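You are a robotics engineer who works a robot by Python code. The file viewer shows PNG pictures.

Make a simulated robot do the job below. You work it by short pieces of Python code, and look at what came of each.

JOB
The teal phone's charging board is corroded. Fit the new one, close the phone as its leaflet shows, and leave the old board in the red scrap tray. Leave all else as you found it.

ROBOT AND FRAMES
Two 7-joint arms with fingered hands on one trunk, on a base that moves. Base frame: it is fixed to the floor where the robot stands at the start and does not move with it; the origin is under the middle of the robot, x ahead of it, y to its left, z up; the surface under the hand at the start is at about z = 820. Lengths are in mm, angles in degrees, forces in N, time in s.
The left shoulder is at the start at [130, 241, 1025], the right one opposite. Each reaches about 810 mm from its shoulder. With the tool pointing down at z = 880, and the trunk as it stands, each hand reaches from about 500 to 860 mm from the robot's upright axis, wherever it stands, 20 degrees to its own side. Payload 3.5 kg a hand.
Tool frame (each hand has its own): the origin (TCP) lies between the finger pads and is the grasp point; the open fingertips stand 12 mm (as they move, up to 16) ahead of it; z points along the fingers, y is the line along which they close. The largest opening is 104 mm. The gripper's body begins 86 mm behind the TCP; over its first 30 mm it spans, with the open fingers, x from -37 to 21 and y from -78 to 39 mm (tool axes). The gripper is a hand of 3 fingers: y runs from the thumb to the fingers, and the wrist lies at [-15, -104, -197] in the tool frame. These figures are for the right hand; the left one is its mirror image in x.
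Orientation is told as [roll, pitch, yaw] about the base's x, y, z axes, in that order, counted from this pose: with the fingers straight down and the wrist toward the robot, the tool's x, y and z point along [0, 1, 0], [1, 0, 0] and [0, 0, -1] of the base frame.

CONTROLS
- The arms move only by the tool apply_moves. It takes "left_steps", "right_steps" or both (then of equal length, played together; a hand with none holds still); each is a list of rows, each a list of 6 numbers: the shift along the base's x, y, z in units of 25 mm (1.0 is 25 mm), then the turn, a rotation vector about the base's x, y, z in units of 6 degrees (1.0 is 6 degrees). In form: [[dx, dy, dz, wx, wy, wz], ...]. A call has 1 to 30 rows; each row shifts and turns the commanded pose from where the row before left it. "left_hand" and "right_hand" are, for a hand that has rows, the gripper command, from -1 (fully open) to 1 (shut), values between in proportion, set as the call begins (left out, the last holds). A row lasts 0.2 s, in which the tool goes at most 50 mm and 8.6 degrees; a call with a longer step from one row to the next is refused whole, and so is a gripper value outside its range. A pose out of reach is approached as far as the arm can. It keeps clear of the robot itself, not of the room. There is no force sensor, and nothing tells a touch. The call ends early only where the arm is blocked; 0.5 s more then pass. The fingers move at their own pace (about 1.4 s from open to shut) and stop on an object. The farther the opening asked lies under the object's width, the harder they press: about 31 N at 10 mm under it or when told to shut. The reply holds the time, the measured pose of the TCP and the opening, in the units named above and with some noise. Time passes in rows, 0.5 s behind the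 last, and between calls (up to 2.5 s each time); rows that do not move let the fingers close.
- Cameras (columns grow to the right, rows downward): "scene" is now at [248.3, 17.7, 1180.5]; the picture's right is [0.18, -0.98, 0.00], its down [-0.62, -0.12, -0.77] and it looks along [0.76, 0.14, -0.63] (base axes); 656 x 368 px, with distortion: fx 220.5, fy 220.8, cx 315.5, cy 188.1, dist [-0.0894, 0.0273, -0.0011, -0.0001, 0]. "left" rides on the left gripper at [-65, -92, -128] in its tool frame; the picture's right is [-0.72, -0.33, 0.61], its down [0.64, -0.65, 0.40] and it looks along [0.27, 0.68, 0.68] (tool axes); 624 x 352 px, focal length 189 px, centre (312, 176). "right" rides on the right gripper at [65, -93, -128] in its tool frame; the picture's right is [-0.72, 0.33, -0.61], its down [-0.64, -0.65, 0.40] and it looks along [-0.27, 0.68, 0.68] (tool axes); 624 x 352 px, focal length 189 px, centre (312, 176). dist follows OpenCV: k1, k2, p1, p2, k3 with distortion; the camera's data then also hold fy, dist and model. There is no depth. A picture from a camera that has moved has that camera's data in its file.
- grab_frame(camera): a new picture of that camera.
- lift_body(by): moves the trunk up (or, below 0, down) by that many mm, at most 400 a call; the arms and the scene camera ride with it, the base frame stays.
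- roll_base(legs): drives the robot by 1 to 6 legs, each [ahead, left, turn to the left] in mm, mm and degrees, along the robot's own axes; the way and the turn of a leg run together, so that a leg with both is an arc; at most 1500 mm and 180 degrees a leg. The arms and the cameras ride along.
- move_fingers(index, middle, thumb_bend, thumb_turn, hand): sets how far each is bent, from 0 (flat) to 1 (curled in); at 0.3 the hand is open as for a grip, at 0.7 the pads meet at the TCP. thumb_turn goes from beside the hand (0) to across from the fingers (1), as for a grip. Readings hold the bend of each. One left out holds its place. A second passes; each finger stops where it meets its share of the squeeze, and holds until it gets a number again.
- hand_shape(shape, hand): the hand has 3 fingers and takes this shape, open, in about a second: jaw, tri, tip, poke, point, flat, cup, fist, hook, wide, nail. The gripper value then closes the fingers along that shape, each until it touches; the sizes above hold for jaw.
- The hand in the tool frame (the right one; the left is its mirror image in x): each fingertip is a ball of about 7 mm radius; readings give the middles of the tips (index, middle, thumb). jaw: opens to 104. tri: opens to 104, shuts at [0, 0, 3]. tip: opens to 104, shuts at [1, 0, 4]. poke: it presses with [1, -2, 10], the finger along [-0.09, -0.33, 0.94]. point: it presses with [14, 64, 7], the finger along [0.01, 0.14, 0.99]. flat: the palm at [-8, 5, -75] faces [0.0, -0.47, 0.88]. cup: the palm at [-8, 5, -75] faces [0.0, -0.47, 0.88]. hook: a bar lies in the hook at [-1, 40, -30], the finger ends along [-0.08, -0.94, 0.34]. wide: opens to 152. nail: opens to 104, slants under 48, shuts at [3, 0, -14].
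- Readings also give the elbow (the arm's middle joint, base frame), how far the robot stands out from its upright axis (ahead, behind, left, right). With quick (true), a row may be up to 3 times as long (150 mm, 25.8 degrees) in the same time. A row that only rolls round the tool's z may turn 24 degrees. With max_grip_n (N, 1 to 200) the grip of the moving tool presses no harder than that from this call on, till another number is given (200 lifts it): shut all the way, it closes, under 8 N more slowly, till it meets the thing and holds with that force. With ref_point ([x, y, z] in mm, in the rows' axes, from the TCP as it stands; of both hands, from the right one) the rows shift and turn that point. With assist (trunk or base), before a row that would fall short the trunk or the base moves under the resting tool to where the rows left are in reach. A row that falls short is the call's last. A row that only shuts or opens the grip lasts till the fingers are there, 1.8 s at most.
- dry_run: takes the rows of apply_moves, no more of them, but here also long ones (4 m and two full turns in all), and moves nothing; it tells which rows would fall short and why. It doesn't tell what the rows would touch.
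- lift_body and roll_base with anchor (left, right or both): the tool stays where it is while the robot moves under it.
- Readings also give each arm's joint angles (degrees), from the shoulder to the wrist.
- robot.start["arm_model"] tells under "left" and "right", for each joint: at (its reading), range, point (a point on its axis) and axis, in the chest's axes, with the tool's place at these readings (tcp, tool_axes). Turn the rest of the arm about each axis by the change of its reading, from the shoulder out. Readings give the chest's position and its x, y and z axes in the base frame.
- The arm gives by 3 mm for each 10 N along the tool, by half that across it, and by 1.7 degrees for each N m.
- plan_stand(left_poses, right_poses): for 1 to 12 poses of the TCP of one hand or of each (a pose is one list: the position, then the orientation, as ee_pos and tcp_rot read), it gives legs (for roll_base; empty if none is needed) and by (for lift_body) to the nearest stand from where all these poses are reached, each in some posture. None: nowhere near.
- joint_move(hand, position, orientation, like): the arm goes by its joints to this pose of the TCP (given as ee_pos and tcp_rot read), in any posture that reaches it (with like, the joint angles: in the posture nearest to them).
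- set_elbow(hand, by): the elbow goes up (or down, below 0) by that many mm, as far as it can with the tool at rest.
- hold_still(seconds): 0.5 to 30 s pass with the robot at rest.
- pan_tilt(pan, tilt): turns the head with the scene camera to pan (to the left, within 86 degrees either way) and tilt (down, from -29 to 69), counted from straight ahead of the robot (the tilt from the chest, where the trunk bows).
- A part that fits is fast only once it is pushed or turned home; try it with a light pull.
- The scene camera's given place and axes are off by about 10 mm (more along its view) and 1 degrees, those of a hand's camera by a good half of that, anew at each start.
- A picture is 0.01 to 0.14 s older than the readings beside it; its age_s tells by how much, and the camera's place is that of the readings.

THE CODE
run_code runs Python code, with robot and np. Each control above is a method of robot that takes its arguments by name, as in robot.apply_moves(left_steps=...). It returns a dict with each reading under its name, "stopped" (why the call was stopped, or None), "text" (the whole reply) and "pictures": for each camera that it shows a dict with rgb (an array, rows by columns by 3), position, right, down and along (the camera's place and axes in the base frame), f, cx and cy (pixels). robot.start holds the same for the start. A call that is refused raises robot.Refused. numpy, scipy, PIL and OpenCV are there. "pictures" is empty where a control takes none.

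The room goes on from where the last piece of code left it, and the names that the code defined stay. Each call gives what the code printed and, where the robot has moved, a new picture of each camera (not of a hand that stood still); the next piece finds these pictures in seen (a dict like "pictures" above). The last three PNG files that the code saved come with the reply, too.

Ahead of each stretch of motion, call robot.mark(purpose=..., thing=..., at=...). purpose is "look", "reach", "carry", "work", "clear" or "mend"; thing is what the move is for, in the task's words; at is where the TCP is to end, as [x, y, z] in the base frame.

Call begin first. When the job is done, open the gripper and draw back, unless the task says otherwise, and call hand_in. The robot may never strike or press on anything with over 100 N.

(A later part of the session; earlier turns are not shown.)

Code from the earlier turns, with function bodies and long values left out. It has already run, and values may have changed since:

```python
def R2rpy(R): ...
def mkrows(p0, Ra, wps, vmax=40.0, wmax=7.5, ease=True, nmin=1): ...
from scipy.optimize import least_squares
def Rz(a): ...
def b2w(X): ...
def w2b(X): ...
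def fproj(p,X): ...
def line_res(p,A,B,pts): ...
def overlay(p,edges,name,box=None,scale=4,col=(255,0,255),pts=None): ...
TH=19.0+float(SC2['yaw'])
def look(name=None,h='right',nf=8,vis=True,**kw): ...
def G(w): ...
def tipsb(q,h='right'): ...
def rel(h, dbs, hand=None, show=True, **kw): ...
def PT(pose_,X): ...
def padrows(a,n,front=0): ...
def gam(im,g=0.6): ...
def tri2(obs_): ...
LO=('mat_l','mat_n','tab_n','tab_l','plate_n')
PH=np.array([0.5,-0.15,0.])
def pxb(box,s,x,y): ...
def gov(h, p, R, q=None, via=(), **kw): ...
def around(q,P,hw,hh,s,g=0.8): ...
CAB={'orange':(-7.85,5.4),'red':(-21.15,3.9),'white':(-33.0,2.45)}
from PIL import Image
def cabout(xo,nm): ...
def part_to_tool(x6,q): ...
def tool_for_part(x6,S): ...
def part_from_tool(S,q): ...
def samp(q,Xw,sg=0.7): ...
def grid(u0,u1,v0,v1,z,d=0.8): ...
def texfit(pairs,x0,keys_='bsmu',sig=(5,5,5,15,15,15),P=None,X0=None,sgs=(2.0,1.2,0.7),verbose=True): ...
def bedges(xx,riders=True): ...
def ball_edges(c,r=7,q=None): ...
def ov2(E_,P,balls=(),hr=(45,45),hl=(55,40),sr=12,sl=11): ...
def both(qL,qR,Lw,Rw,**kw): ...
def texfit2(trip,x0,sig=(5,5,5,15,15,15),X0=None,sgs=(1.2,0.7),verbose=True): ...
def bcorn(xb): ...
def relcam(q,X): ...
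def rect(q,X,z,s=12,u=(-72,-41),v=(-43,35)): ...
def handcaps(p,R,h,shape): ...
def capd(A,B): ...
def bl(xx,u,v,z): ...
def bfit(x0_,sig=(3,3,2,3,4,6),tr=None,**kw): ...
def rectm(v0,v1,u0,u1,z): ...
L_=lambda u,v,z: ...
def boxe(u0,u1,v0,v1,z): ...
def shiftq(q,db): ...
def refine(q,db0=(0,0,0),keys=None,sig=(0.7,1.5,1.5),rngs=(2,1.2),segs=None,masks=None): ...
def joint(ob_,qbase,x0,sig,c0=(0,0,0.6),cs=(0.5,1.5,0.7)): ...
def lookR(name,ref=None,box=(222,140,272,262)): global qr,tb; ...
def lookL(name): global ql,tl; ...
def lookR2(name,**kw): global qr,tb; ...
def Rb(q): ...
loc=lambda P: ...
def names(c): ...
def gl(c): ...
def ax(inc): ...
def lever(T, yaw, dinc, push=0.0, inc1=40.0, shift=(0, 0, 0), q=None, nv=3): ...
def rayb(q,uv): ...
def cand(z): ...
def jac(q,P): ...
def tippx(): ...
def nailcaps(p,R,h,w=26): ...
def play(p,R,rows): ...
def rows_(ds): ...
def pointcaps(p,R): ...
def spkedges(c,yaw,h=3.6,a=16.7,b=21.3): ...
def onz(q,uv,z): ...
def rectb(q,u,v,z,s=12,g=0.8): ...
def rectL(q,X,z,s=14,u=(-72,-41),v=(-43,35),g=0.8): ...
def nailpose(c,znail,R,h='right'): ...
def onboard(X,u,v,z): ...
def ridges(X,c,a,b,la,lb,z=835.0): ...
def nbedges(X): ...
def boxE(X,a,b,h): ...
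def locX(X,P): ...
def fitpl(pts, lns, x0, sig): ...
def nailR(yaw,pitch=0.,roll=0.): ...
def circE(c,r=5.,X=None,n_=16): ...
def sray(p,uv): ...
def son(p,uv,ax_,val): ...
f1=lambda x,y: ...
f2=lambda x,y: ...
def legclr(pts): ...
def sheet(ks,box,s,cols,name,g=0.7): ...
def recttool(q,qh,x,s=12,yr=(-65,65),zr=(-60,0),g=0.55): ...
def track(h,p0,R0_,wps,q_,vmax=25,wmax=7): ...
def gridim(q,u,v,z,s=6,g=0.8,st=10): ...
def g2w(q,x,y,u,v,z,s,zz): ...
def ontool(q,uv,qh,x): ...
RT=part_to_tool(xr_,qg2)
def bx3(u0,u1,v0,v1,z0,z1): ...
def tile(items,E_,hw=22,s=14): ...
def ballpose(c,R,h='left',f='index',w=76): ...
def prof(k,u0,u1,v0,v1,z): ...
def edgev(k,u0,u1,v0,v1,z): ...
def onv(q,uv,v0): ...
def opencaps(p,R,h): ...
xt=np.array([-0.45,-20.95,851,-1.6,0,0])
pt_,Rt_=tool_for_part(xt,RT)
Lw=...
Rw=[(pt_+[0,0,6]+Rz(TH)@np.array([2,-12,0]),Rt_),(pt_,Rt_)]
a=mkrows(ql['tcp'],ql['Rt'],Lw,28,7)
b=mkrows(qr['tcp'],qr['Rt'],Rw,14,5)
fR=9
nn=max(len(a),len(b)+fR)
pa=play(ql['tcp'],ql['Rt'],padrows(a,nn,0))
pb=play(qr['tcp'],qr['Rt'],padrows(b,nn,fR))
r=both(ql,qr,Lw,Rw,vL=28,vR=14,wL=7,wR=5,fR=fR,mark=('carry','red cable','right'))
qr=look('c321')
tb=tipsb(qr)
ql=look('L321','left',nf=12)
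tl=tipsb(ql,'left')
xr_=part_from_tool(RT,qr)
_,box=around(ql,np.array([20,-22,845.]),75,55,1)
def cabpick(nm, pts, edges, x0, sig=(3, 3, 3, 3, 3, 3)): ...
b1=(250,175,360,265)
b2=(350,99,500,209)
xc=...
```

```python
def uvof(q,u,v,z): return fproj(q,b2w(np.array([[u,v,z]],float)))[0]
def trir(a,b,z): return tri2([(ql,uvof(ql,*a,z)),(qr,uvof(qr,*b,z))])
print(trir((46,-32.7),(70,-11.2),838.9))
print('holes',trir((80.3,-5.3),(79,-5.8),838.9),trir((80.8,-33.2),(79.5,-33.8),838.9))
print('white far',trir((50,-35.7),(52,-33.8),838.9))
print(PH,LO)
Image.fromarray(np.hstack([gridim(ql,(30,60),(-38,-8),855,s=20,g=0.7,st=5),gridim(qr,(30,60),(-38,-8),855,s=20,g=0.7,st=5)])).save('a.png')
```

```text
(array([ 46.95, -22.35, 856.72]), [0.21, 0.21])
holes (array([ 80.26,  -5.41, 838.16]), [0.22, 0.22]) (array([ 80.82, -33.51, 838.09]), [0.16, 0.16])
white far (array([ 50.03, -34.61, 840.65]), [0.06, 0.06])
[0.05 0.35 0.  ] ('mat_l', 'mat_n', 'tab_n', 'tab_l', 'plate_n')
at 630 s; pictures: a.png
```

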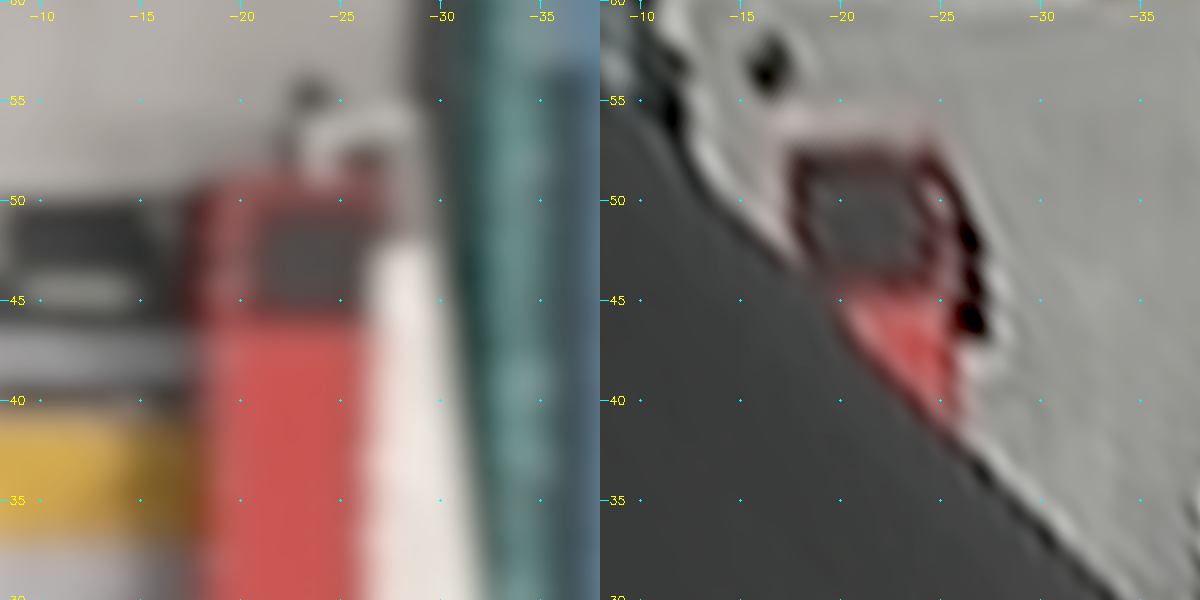

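```python
xc=np.array([0.15,-22.7,853.1,-5,-4.3,0.5]);print(w2b(PT(xc,[[-50.3,0,0],[50.3,0,0]])))
RT=part_to_tool(xc,qr)
xt=np.array([-2.0,-21.05,843.2,-5,1.5,0]);pt_,Rt_=tool_for_part(xt,RT);print(w2b(pt_),R2rpy(Rz(-TH)@Rt_),w2b(PT(xt,[[-50.3,0,0],[50.3,0,0]])))
xm=np.array([-2.0,-21.05,848.0,-5,-0.5,0])
gov('right',pt_,Rt_,qr,via=[tool_for_part(xm,RT)],vmax=2.5,wmax=2,mark=('carry','red cable'))
def lk(nn):
    global qr,ql,tb,tl
    qr=look('c%d'%nn);tb=tipsb(qr);ql=look('L%d'%nn,'left',nf=12);tl=tipsb(ql,'left');print('R',tb.round(1).tolist(),'L',tl.round(1).tolist())
lk(322)
xr_=part_from_tool(RT,qr);print(xr_.round(2),w2b(PT(xr_,[[-50.3,0,0],[50.3,0,0]])))
_,b1=around(qr,np.array([-45,-22,842.]),55,45,1);print(b1);Image.fromarray(gam(overlay(qr,cabout(xr_,'red'),None,b1,9),0.7)).save('r.png')
_,b2=around(ql,np.array([10,-22,842.]),75,55,1);print(b2);Image.fromarray(gam(overlay(ql,cabout(xr_,'red'),None,b2,8),0.7)).save('l.png')
Image.fromarray(np.hstack([gridim(ql,(30,62),(-42,0),842,s=16,g=0.7,st=5),gridim(qr,(30,62),(-42,0),842,s=16,g=0.7,st=5)])).save('a.png')
```

```text
[[-50.01 -23.14 849.33]
 [ 50.31 -22.26 856.87]]
[-47.42 -18.31 833.74] [ 6.39  3.85 89.88] [[-52.28 -21.05 844.52]
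 [ 48.28 -21.05 841.88]]
t 631.4 [-45.83 -20.22 833.  ] [6.5, 4.0, 109.6] w 3.1 [[3.5, 5.9, -13.1], [-9.0, -2.8, -54.5], [2.7, -10.4, -14.6]] [0.75, 0.98, 0.5, 1.0]
   lines 145 patches ['scrNL', 'scrNR', 'tph_nr'] ph [0.05 0.35 0.  ] sd [0.15 0.13 0.17]
look c322 tcp(b) [-46.73 -17.99 833.97] rpy [ 6.49  4.07 90.22] | cam [-46.93 -18.36 834.73] | read [-45.83 -20.22 833.  ] d [ 0.01  0.42 -0.76  0.01  0.01 -0.06]
   lines 150 patches ['scrFL', 'blue', 'dark', 'pcb', 'bLi', 'bmod', 'binp', 'byel'] ph [ 0.67 -0.01  0.04] sd [0.29 0.11 0.19]
look L322 tcp(b) [117.2  -25.68 874.75] rpy [  0.26   1.68 -89.94] | cam [117.77 -23.62 873.57] | read [118.2 -25.5 873.3] d [ 0.04 -2.12  1.11 -0.04 -0.02  0.06]
R [[-48.8, -11.2, 846.9], [-31.6, -17.0, 887.2], [-47.7, -27.3, 849.5]] L [[117.5, -70.1, 870.0], [126.0, -23.1, 922.3], [117.4, 20.3, 873.1]]
[ -1.29 -20.43 843.37  -5.22   1.6    0.33] [[-51.57 -20.72 844.77]
 [ 48.99 -20.14 841.97]]
(252, 178, 362, 268)
(362, 93, 512, 203)
at 631 s; pictures: scene, right, r.png, l.png, a.png
```

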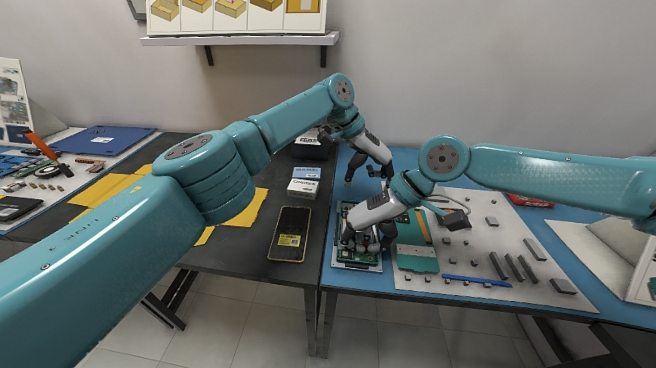

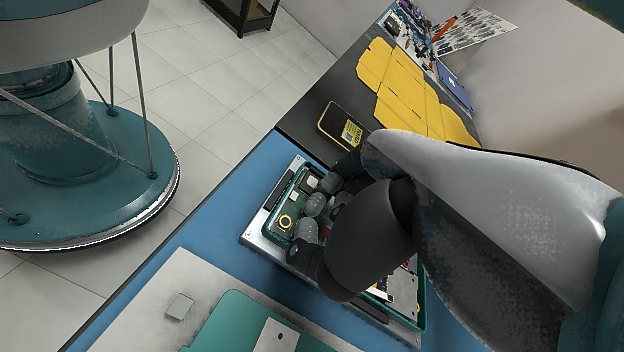

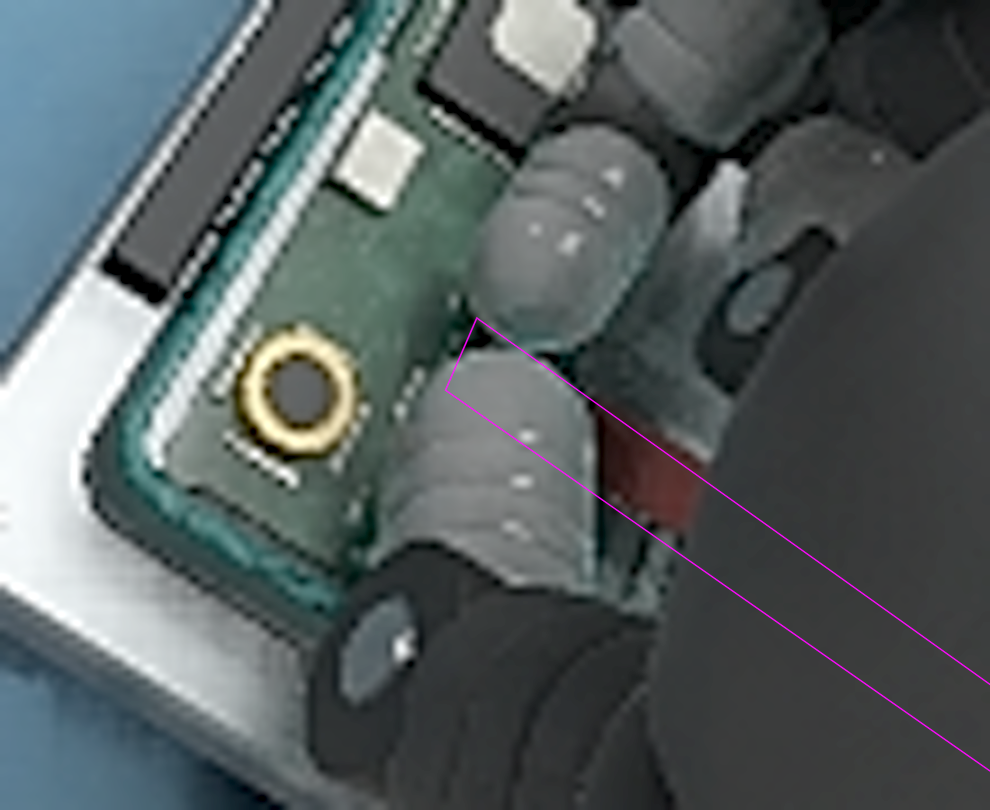

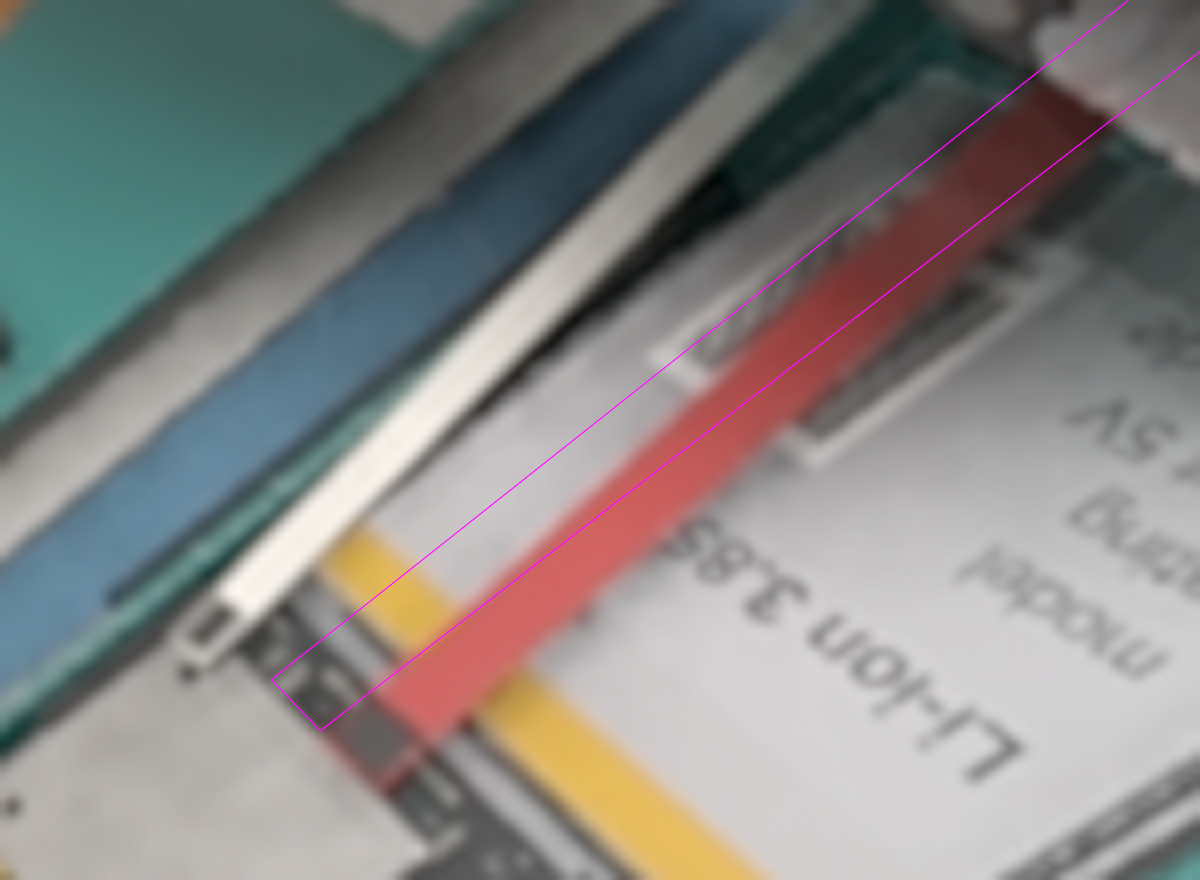

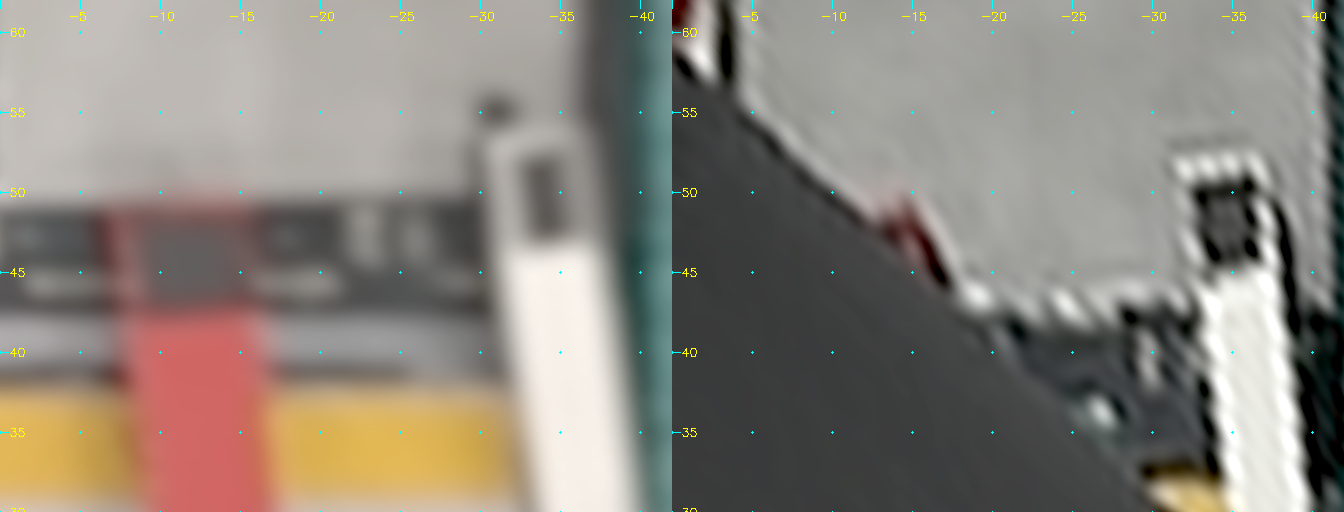

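```python
xc=cabpick('red',[(ql,pxb(b2,8,325,730),[50.3,-3.9,0]),(ql,pxb(b2,8,385,785),[50.3,3.9,0]),(qr,uvof(qr,49.3,-14.8,842),[50.3,-3.9,0])],
 [(ql,pxb(b2,8,560,520),-1),(ql,pxb(b2,8,900,222),-1),(ql,pxb(b2,8,520,665),1),(ql,pxb(b2,8,1000,222),1),(qr,pxb(b1,9,600,400),1),(qr,pxb(b1,9,700,455),1),(qr,pxb(b1,9,602,493),-1),(qr,pxb(b1,9,680,532),-1)],xr_+[0,4,0,0,0,5],(3,3,3,6,2,3))
Image.fromarray(gam(overlay(qr,cabout(xc,'red'),None,b1,9),0.7)).save('r.png')
Image.fromarray(gam(overlay(ql,cabout(xc,'red'),None,b2,8),0.7)).save('l.png')
```

```text
fit [ -1.67 -16.27 843.32  -0.94   0.99   5.83] res [ 0.2  0.5 -0.1 -0.3  0.  -0.1  0.1 -1.  -0.4  1.   0.2 -0.1  0.1 -0.3] near [-51.71 -21.38 844.19] far [ 48.36 -11.16 842.45]
at 631 s; pictures: r.png, l.png
```

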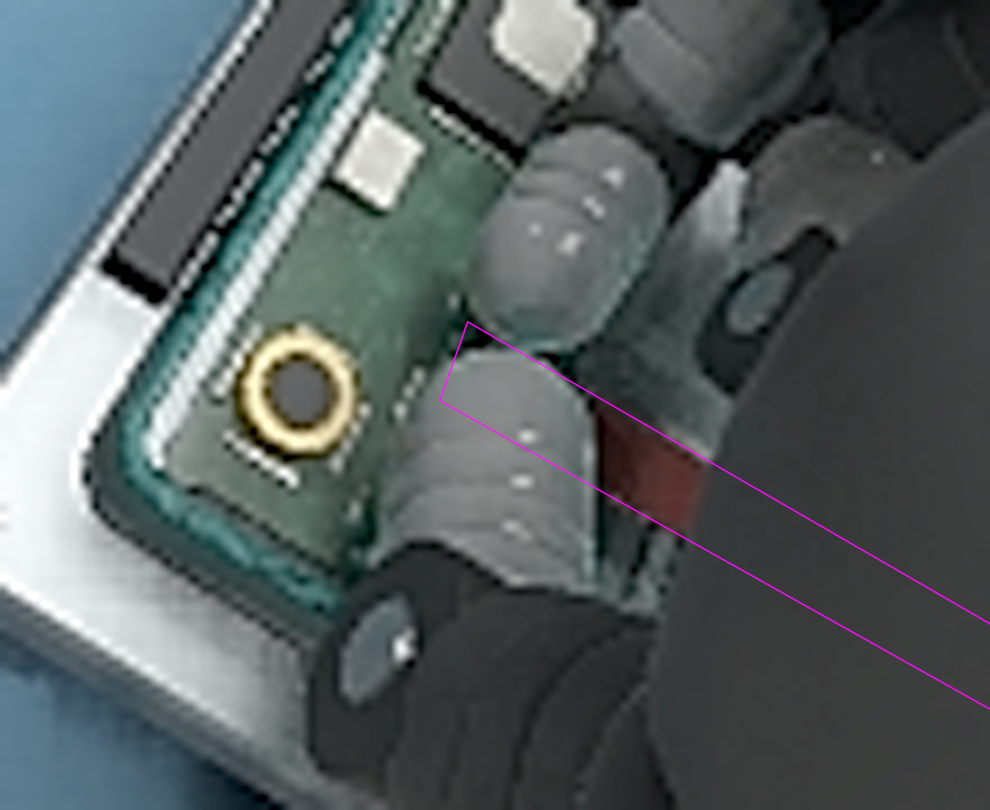

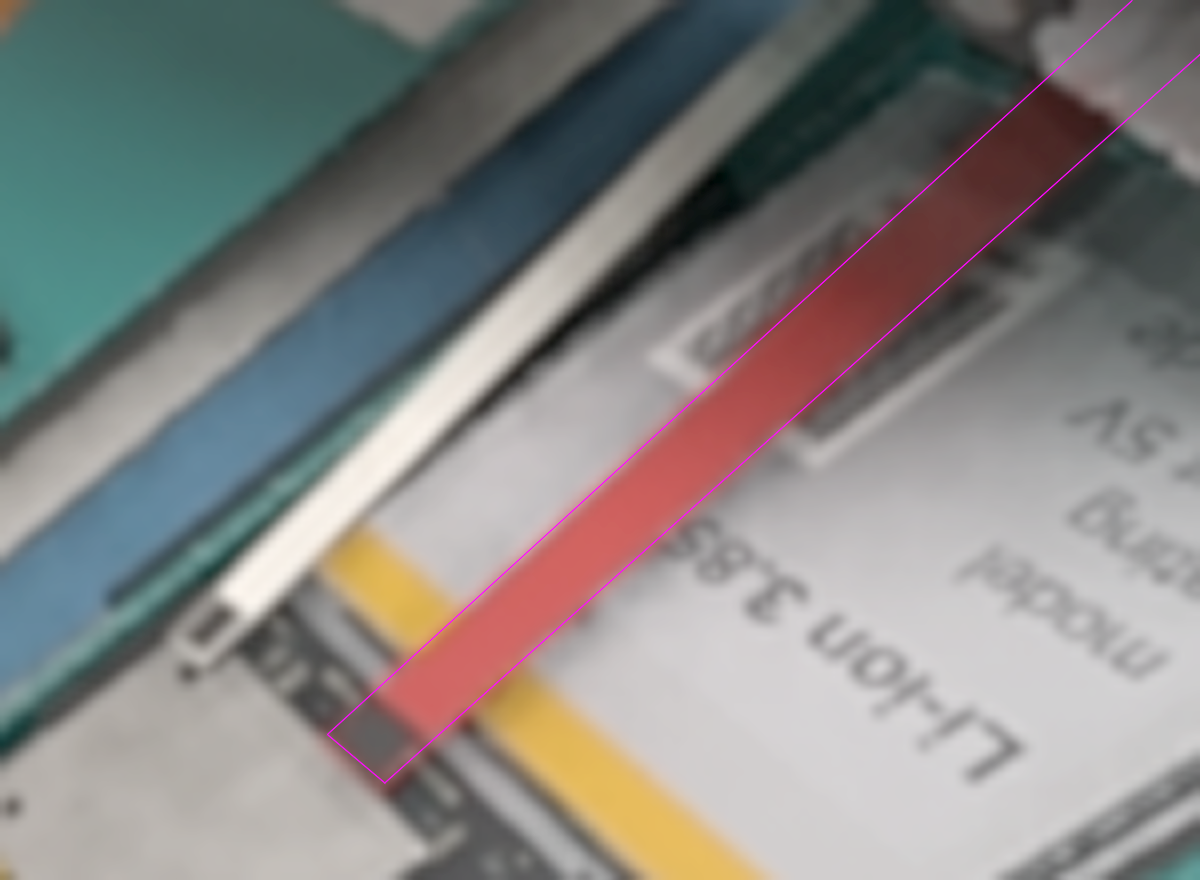

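```python
RT=part_to_tool(xc,qr)
xt=np.array([-1.7,-21.05,841.6,-0.94,1.45,0]);pt_,Rt_=tool_for_part(xt,RT);print(w2b(pt_),R2rpy(Rz(-TH)@Rt_),w2b(PT(xt,[[-50.3,0,0],[50.3,0,0]])))
xm=np.array([-1.7,-20.5,842.9,-0.94,1.1,0.6])
gov('right',pt_,Rt_,qr,via=[tool_for_part(xm,RT)],vmax=2.,wmax=2,mark=('carry','red cable'))
lk(323)
xr_=part_from_tool(RT,qr);print(xr_.round(2),w2b(PT(xr_,[[-50.3,0,0],[50.3,0,0]])))
_,b1=around(qr,np.array([-45,-22,842.]),55,45,1);print(b1);Image.fromarray(gam(overlay(qr,cabout(xr_,'red'),None,b1,9),0.7)).save('r.png')
_,b2=around(ql,np.array([10,-22,842.]),75,55,1);print(b2);Image.fromarray(gam(overlay(ql,cabout(xr_,'red'),None,b2,8),0.7)).save('l.png')
Image.fromarray(np.hstack([gridim(ql,(30,62),(-42,0),840,s=16,g=0.7,st=5),gridim(qr,(30,62),(-42,0),840,s=16,g=0.7,st=5)])).save('a.png')
```

```text
[-46.77 -18.19 832.61] [ 6.94  4.12 84.42] [[-51.98 -21.05 842.87]
 [ 48.58 -21.05 840.33]]
t 632.8 [-45.92 -20.19 832.8 ] [7.0, 4.0, 103.3] w 3.1 [[3.5, 5.9, -13.1], [-9.0, -2.8, -54.5], [2.7, -10.4, -14.6]] [0.75, 0.98, 0.5, 1.0]
   lines 134 patches ['lab2', 'scrNL', 'scrNR', 'tph_nr'] ph [0.05 0.35 0.  ] sd [0.15 0.13 0.15]
look c323 tcp(b) [-46.66 -17.97 833.48] rpy [ 6.98  4.1  84.15] | cam [-46.9  -17.77 834.17] | read [-45.92 -20.19 832.8 ] d [ 0.29 -0.13 -0.7   0.01 -0.    0.01]
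   lines 153 patches ['scrFL', 'blue', 'dark', 'pcb', 'bLi', 'bmod', 'binp', 'byel'] ph [ 0.48 -0.03  0.02] sd [0.31 0.11 0.2 ]
look L323 tcp(b) [116.75 -25.86 875.29] rpy [  0.3    1.71 -89.94] | cam [117.45 -23.79 874.1 ] | read [117.82 -25.68 873.8 ] d [-0.07 -2.22  1.15 -0.02 -0.01  0.06]
R [[-47.8, -11.0, 846.5], [-31.1, -18.6, 886.5], [-48.5, -27.1, 849.0]] L [[117.0, -70.2, 870.5], [125.5, -23.3, 922.8], [116.9, 20.1, 873.7]]
[ -1.6  -21.05 842.44  -0.91   1.48  -0.27] [[-51.88 -20.81 843.74]
 [ 48.68 -21.28 841.14]]
(252, 178, 362, 268)
(362, 94, 512, 204)
at 633 s; pictures: scene, right, r.png, l.png, a.png
```

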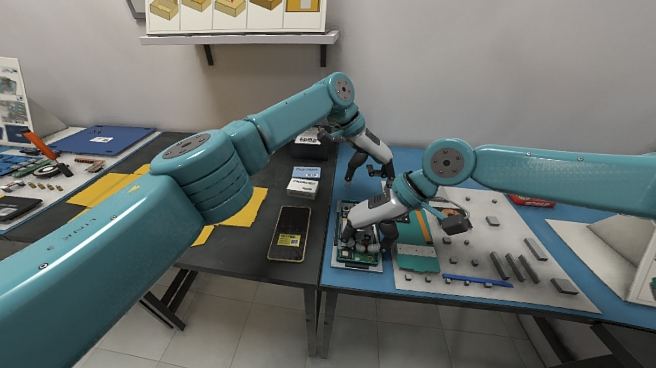

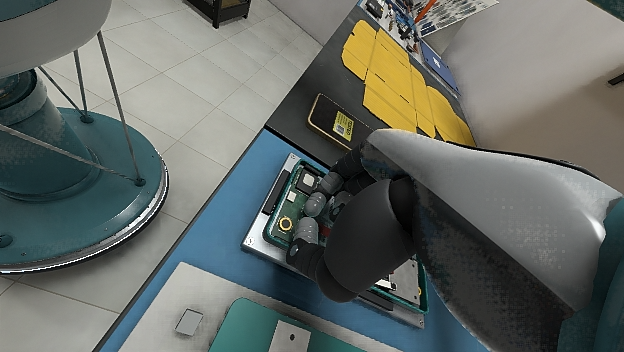

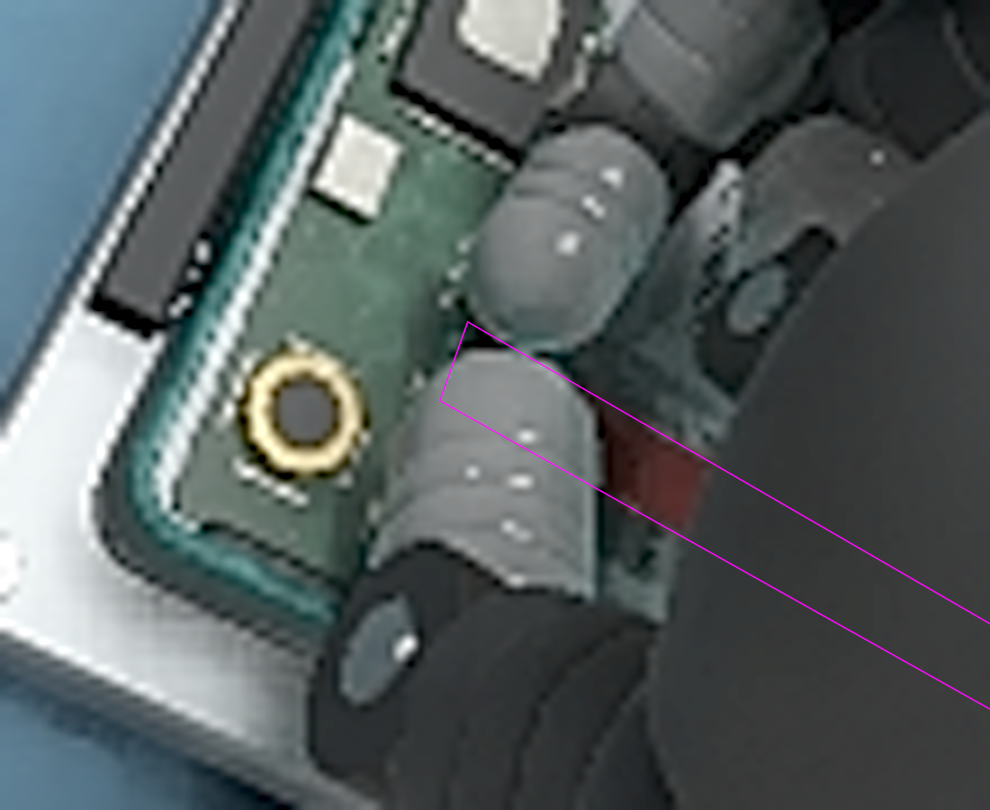

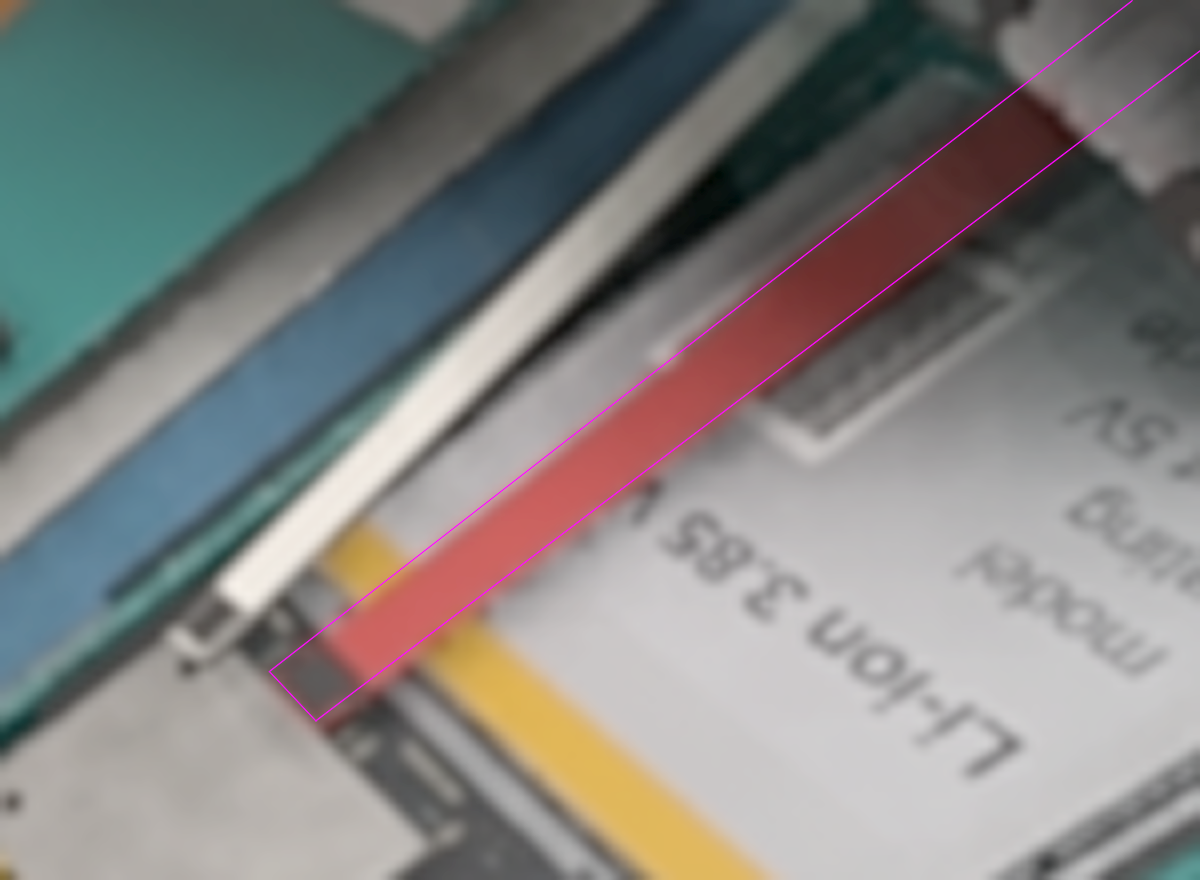

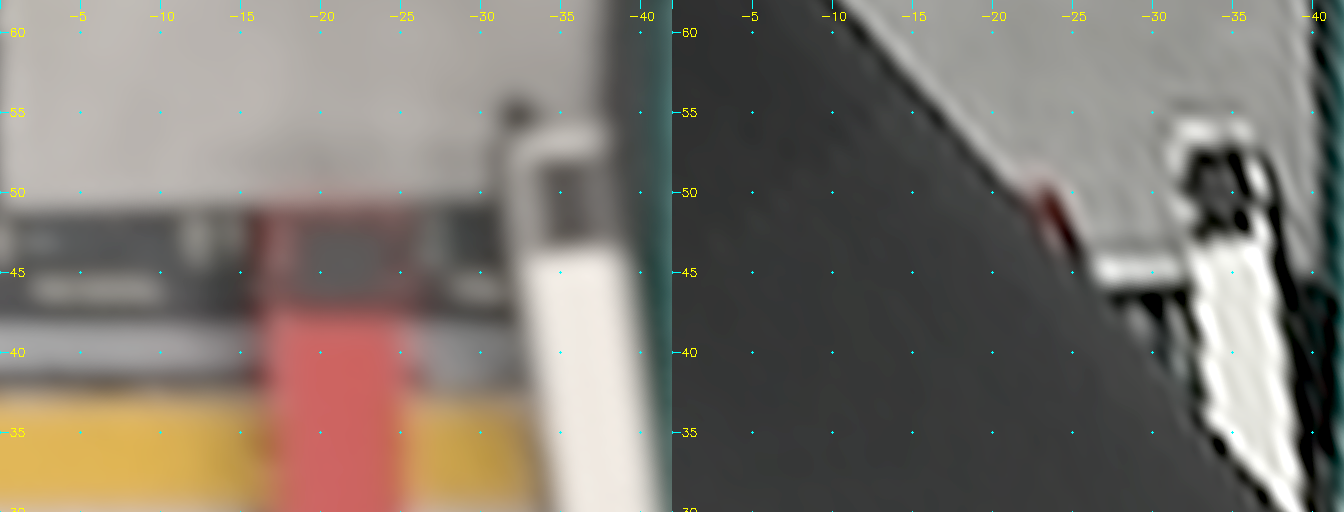

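```python
robot.mark(purpose='carry',thing='red cable',at=[float(x) for x in b2w(w2b(qr['tcp'])+[-1,0,-1])])
rel('right',[(-0.6,-0.1,-0.4),(-0.4,-0.1,-0.5),(0,0,0)])
robot.mark(purpose='clear',thing='red cable',at=[float(x) for x in b2w(w2b(qr['tcp'])+[-1,0,6])])
rel('right',[(0,0,0),(0,0,0),(0,0,0),(0,0,3),(0,0,4)],hand=G(10))
lk(324)
xs=np.array([-0.45,-21.05,837.6,0,0,0])
_,b1=around(qr,np.array([-45,-22,842.]),55,45,1);print(b1);Image.fromarray(gam(overlay(qr,cabout(xs,'red'),None,b1,9),0.7)).save('r.png')
_,b2=around(ql,np.array([0,-22,842.]),75,60,1);print(b2);Image.fromarray(gam(overlay(ql,cabout(xs,'red'),None,b2,8),0.7)).save('l.png')
Image.fromarray(np.hstack([gridim(ql,(30,62),(-42,0),838,s=16,g=0.7,st=5),gridim(qr,(30,62),(-42,0),838,s=16,g=0.7,st=5)])).save('a.png')
```

```text
t 633.5 stop None [-46.92 -19.41 830.9 ] [7.1, 4.0, 103.4] w 3.2 [[3.5, 5.9, -13.1], [-9.1, -2.7, -53.1], [2.7, -10.4, -14.6]]
t 635.6 stop None [-45.91 -19.24 839.9 ] [7.1, 4.0, 103.4] w 10.2 [[2.8, 11.9, -13.1], [-8.8, -3.6, -47.5], [3.8, -13.1, -14.7]]
   lines 130 patches ['lab2', 'scrNL', 'scrNR', 'tph_nr'] ph [0.05 0.35 0.  ] sd [0.16 0.14 0.16]
look c324 tcp(b) [-47.22 -18.78 839.2 ] rpy [ 6.96  4.25 84.17] | cam [-47.47 -18.8  839.21] | read [-45.91 -19.24 839.9 ] d [ 0.3  -0.02 -0.06  0.04  0.    0.05]
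   lines 161 patches ['scrFL', 'blue', 'dark', 'pcb', 'bLi', 'bmod', 'binp', 'byel'] ph [ 0.78 -0.04  0.  ] sd [0.3  0.11 0.19]
look L324 tcp(b) [117.23 -25.81 874.83] rpy [  0.28   1.7  -89.94] | cam [117.61 -23.78 873.67] | read [118.04 -25.65 873.4 ] d [ 0.18 -2.09  1.09 -0.02 -0.03  0.06]
R [[-47.1, -5.9, 851.6], [-32.8, -20.4, 885.4], [-50.4, -30.5, 855.2]] L [[117.5, -70.2, 870.0], [126.0, -23.2, 922.4], [117.4, 20.2, 873.2]]
(250, 179, 360, 269)
(373, 80, 523, 200)
at 636 s; pictures: scene, right, r.png, l.png, a.png
```

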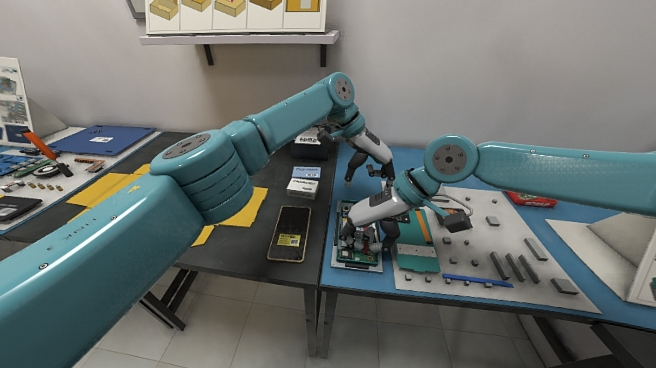

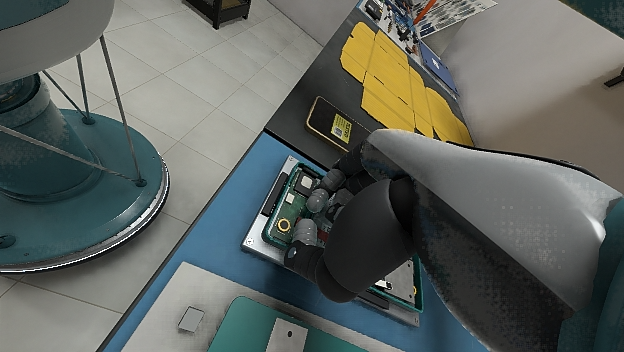

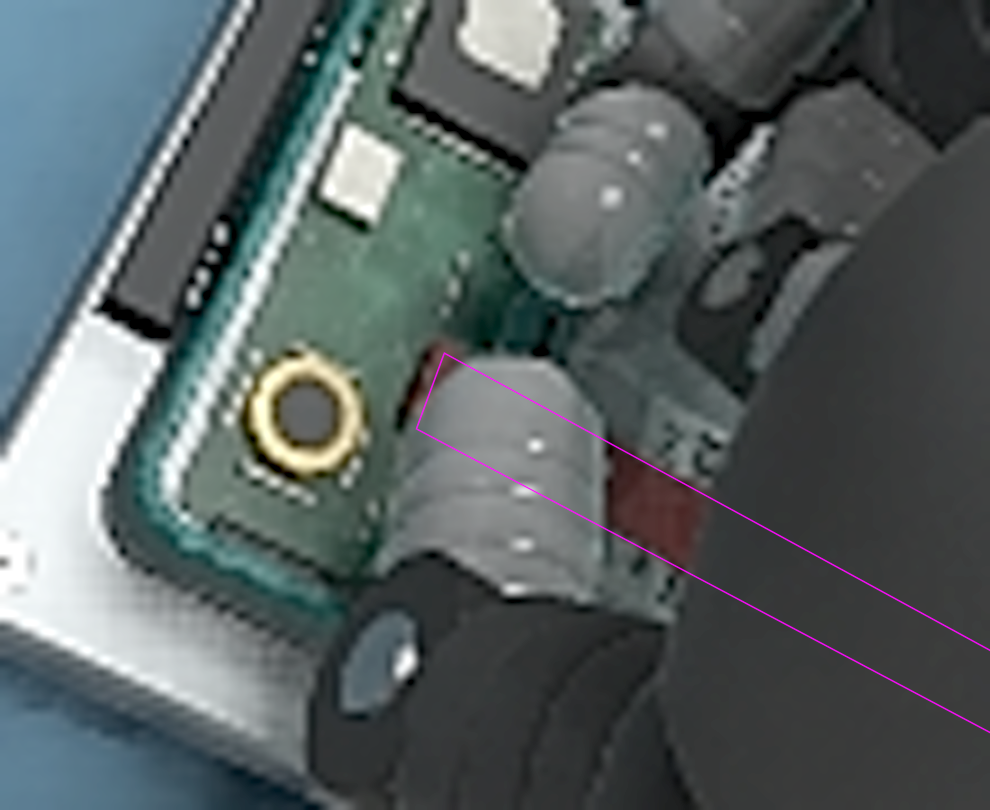

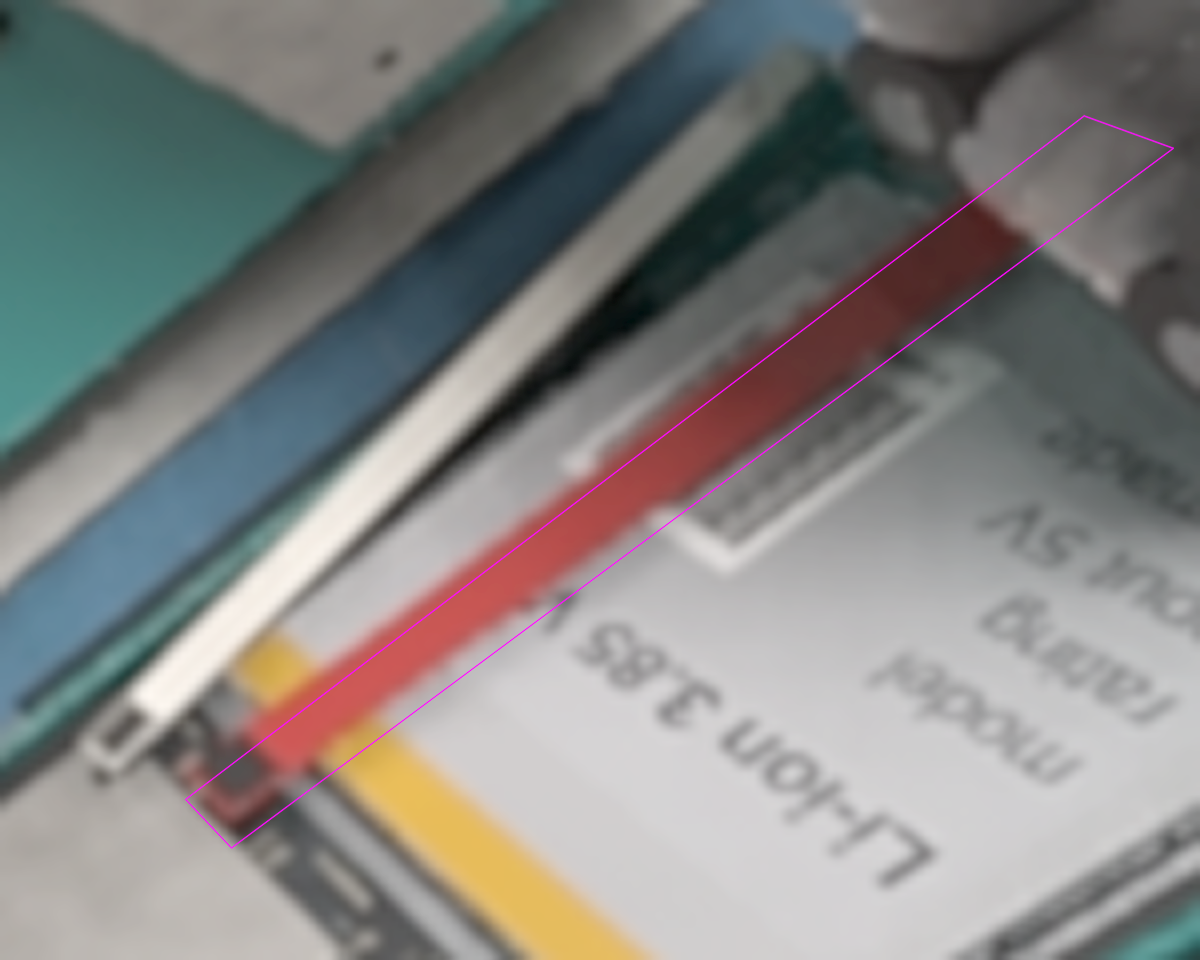

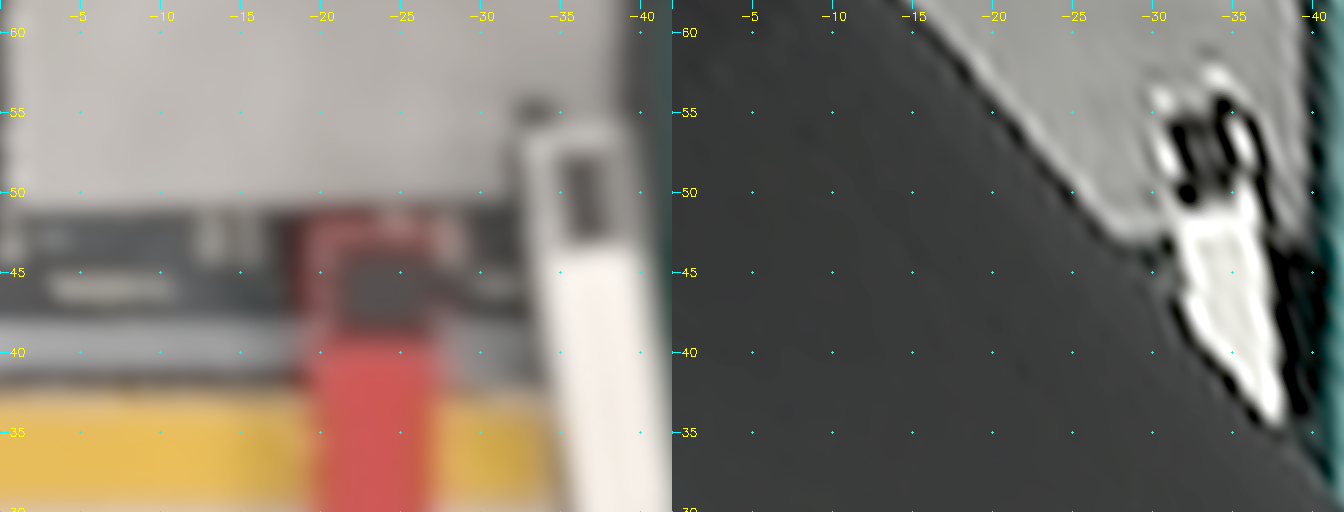

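```python
Rl=nailR(-90,5);pl_=ballpose((43.5,-23,853),Rl);print(w2b(pl_))
Rr=nailR(97,-2);pr_=b2w(np.array([-42.,-45,854]))
Lw=[(pl_+Rz(TH)@np.array([25,-5,14.]),nailR(-90,4)),(pl_,Rl)];Rw=[(qr['tcp']+[0,0,9],qr['Rt']),(pr_,Rr)]
a=mkrows(ql['tcp'],ql['Rt'],Lw,18,5);b=mkrows(qr['tcp'],qr['Rt'],Rw,10,5);nn=max(len(a),len(b))
pa=play(ql['tcp'],ql['Rt'],padrows(a,nn,0));pb=play(qr['tcp'],qr['Rt'],padrows(b,nn,0))
print([float(capd(opencaps(*x,'left'),nailcaps(*y,'right',10))[0]) for x,y in zip(pa,pb)])
r=both(ql,qr,Lw,Rw,vL=18,vR=10,wL=5,wR=5,mark=('reach','red cable','left'));print(r['stopped'])
lk(325)
_,b1=around(qr,np.array([-45,-28,842.]),55,45,1);print(b1);Image.fromarray(gam(overlay(qr,cabout(xs,'red'),None,b1,9),0.7)).save('r.png')
_,b2=around(ql,np.array([5,-22,842.]),70,50,1);print(b2);Image.fromarray(gam(overlay(ql,cabout(xs,'red')+ball_edges(tl[0],7,ql),None,b2,8),0.7)).save('l.png')
Image.fromarray(np.hstack([gridim(ql,(-70,-25),(-55,-5),839,s=14,g=0.7,st=5),gridim(qr,(-70,-25),(-55,-5),839,s=14,g=0.7,st=5)])).save('a.png')
```

```text
[ 43.2   20.48 860.82]
[68.4, 65.0, 64.6, 65.1, 58.4, 50.9, 40.3, 34.9]
t 637.5 stopped None
  left [684.1, 204.5, 861.1] [0.2, 4.8, -70.5] w 76.4 nail q [104.8, 17.5, -78.8, 74.3, 101.5, -71.7, -32.8]
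  right [627.9, 112.3, 852.8] [0.1, -2.4, 116.4] w 10.2 nail q [115.5, 38.0, -98.2, 99.0, 124.3, -56.8, -48.5]
None
   lines 175 patches ['scrNR', 'tph_nr'] ph [0.05 0.35 0.  ] sd [0.15 0.12 0.17]
look c325 tcp(b) [-41.17 -45.96 854.27] rpy [-0.06 -2.38 96.96] | cam [-40.57 -46.98 855.01] | read [-39.89 -47.19 852.8 ] d [-0.95  0.84 -0.68 -0.03 -0.01 -0.02]
   lines 135 patches ['scrNL', 'tph_nr', 'blue', 'red', 'bLi', 'bmod', 'binp', 'byel'] ph [ 0.75 -0.07  0.08] sd [0.19 0.11 0.23]
look L325 tcp(b) [ 42.94  19.58 862.79] rpy [  0.32   4.82 -89.7 ] | cam [ 44.59  20.83 860.91] | read [ 43.57  21.33 861.1 ] d [-1.23 -1.75  1.83 -0.01 -0.02  0.04]
R [[-45.3, -35.0, 867.9], [-31.8, -50.4, 901.6], [-43.3, -60.0, 868.4]] L [[43.4, -24.5, 855.6], [51.7, 19.6, 910.4], [42.9, 65.6, 863.7]]
(245, 162, 355, 252)
(269, 112, 409, 212)
at 637 s; pictures: scene, right, left, r.png, l.png, a.png
```

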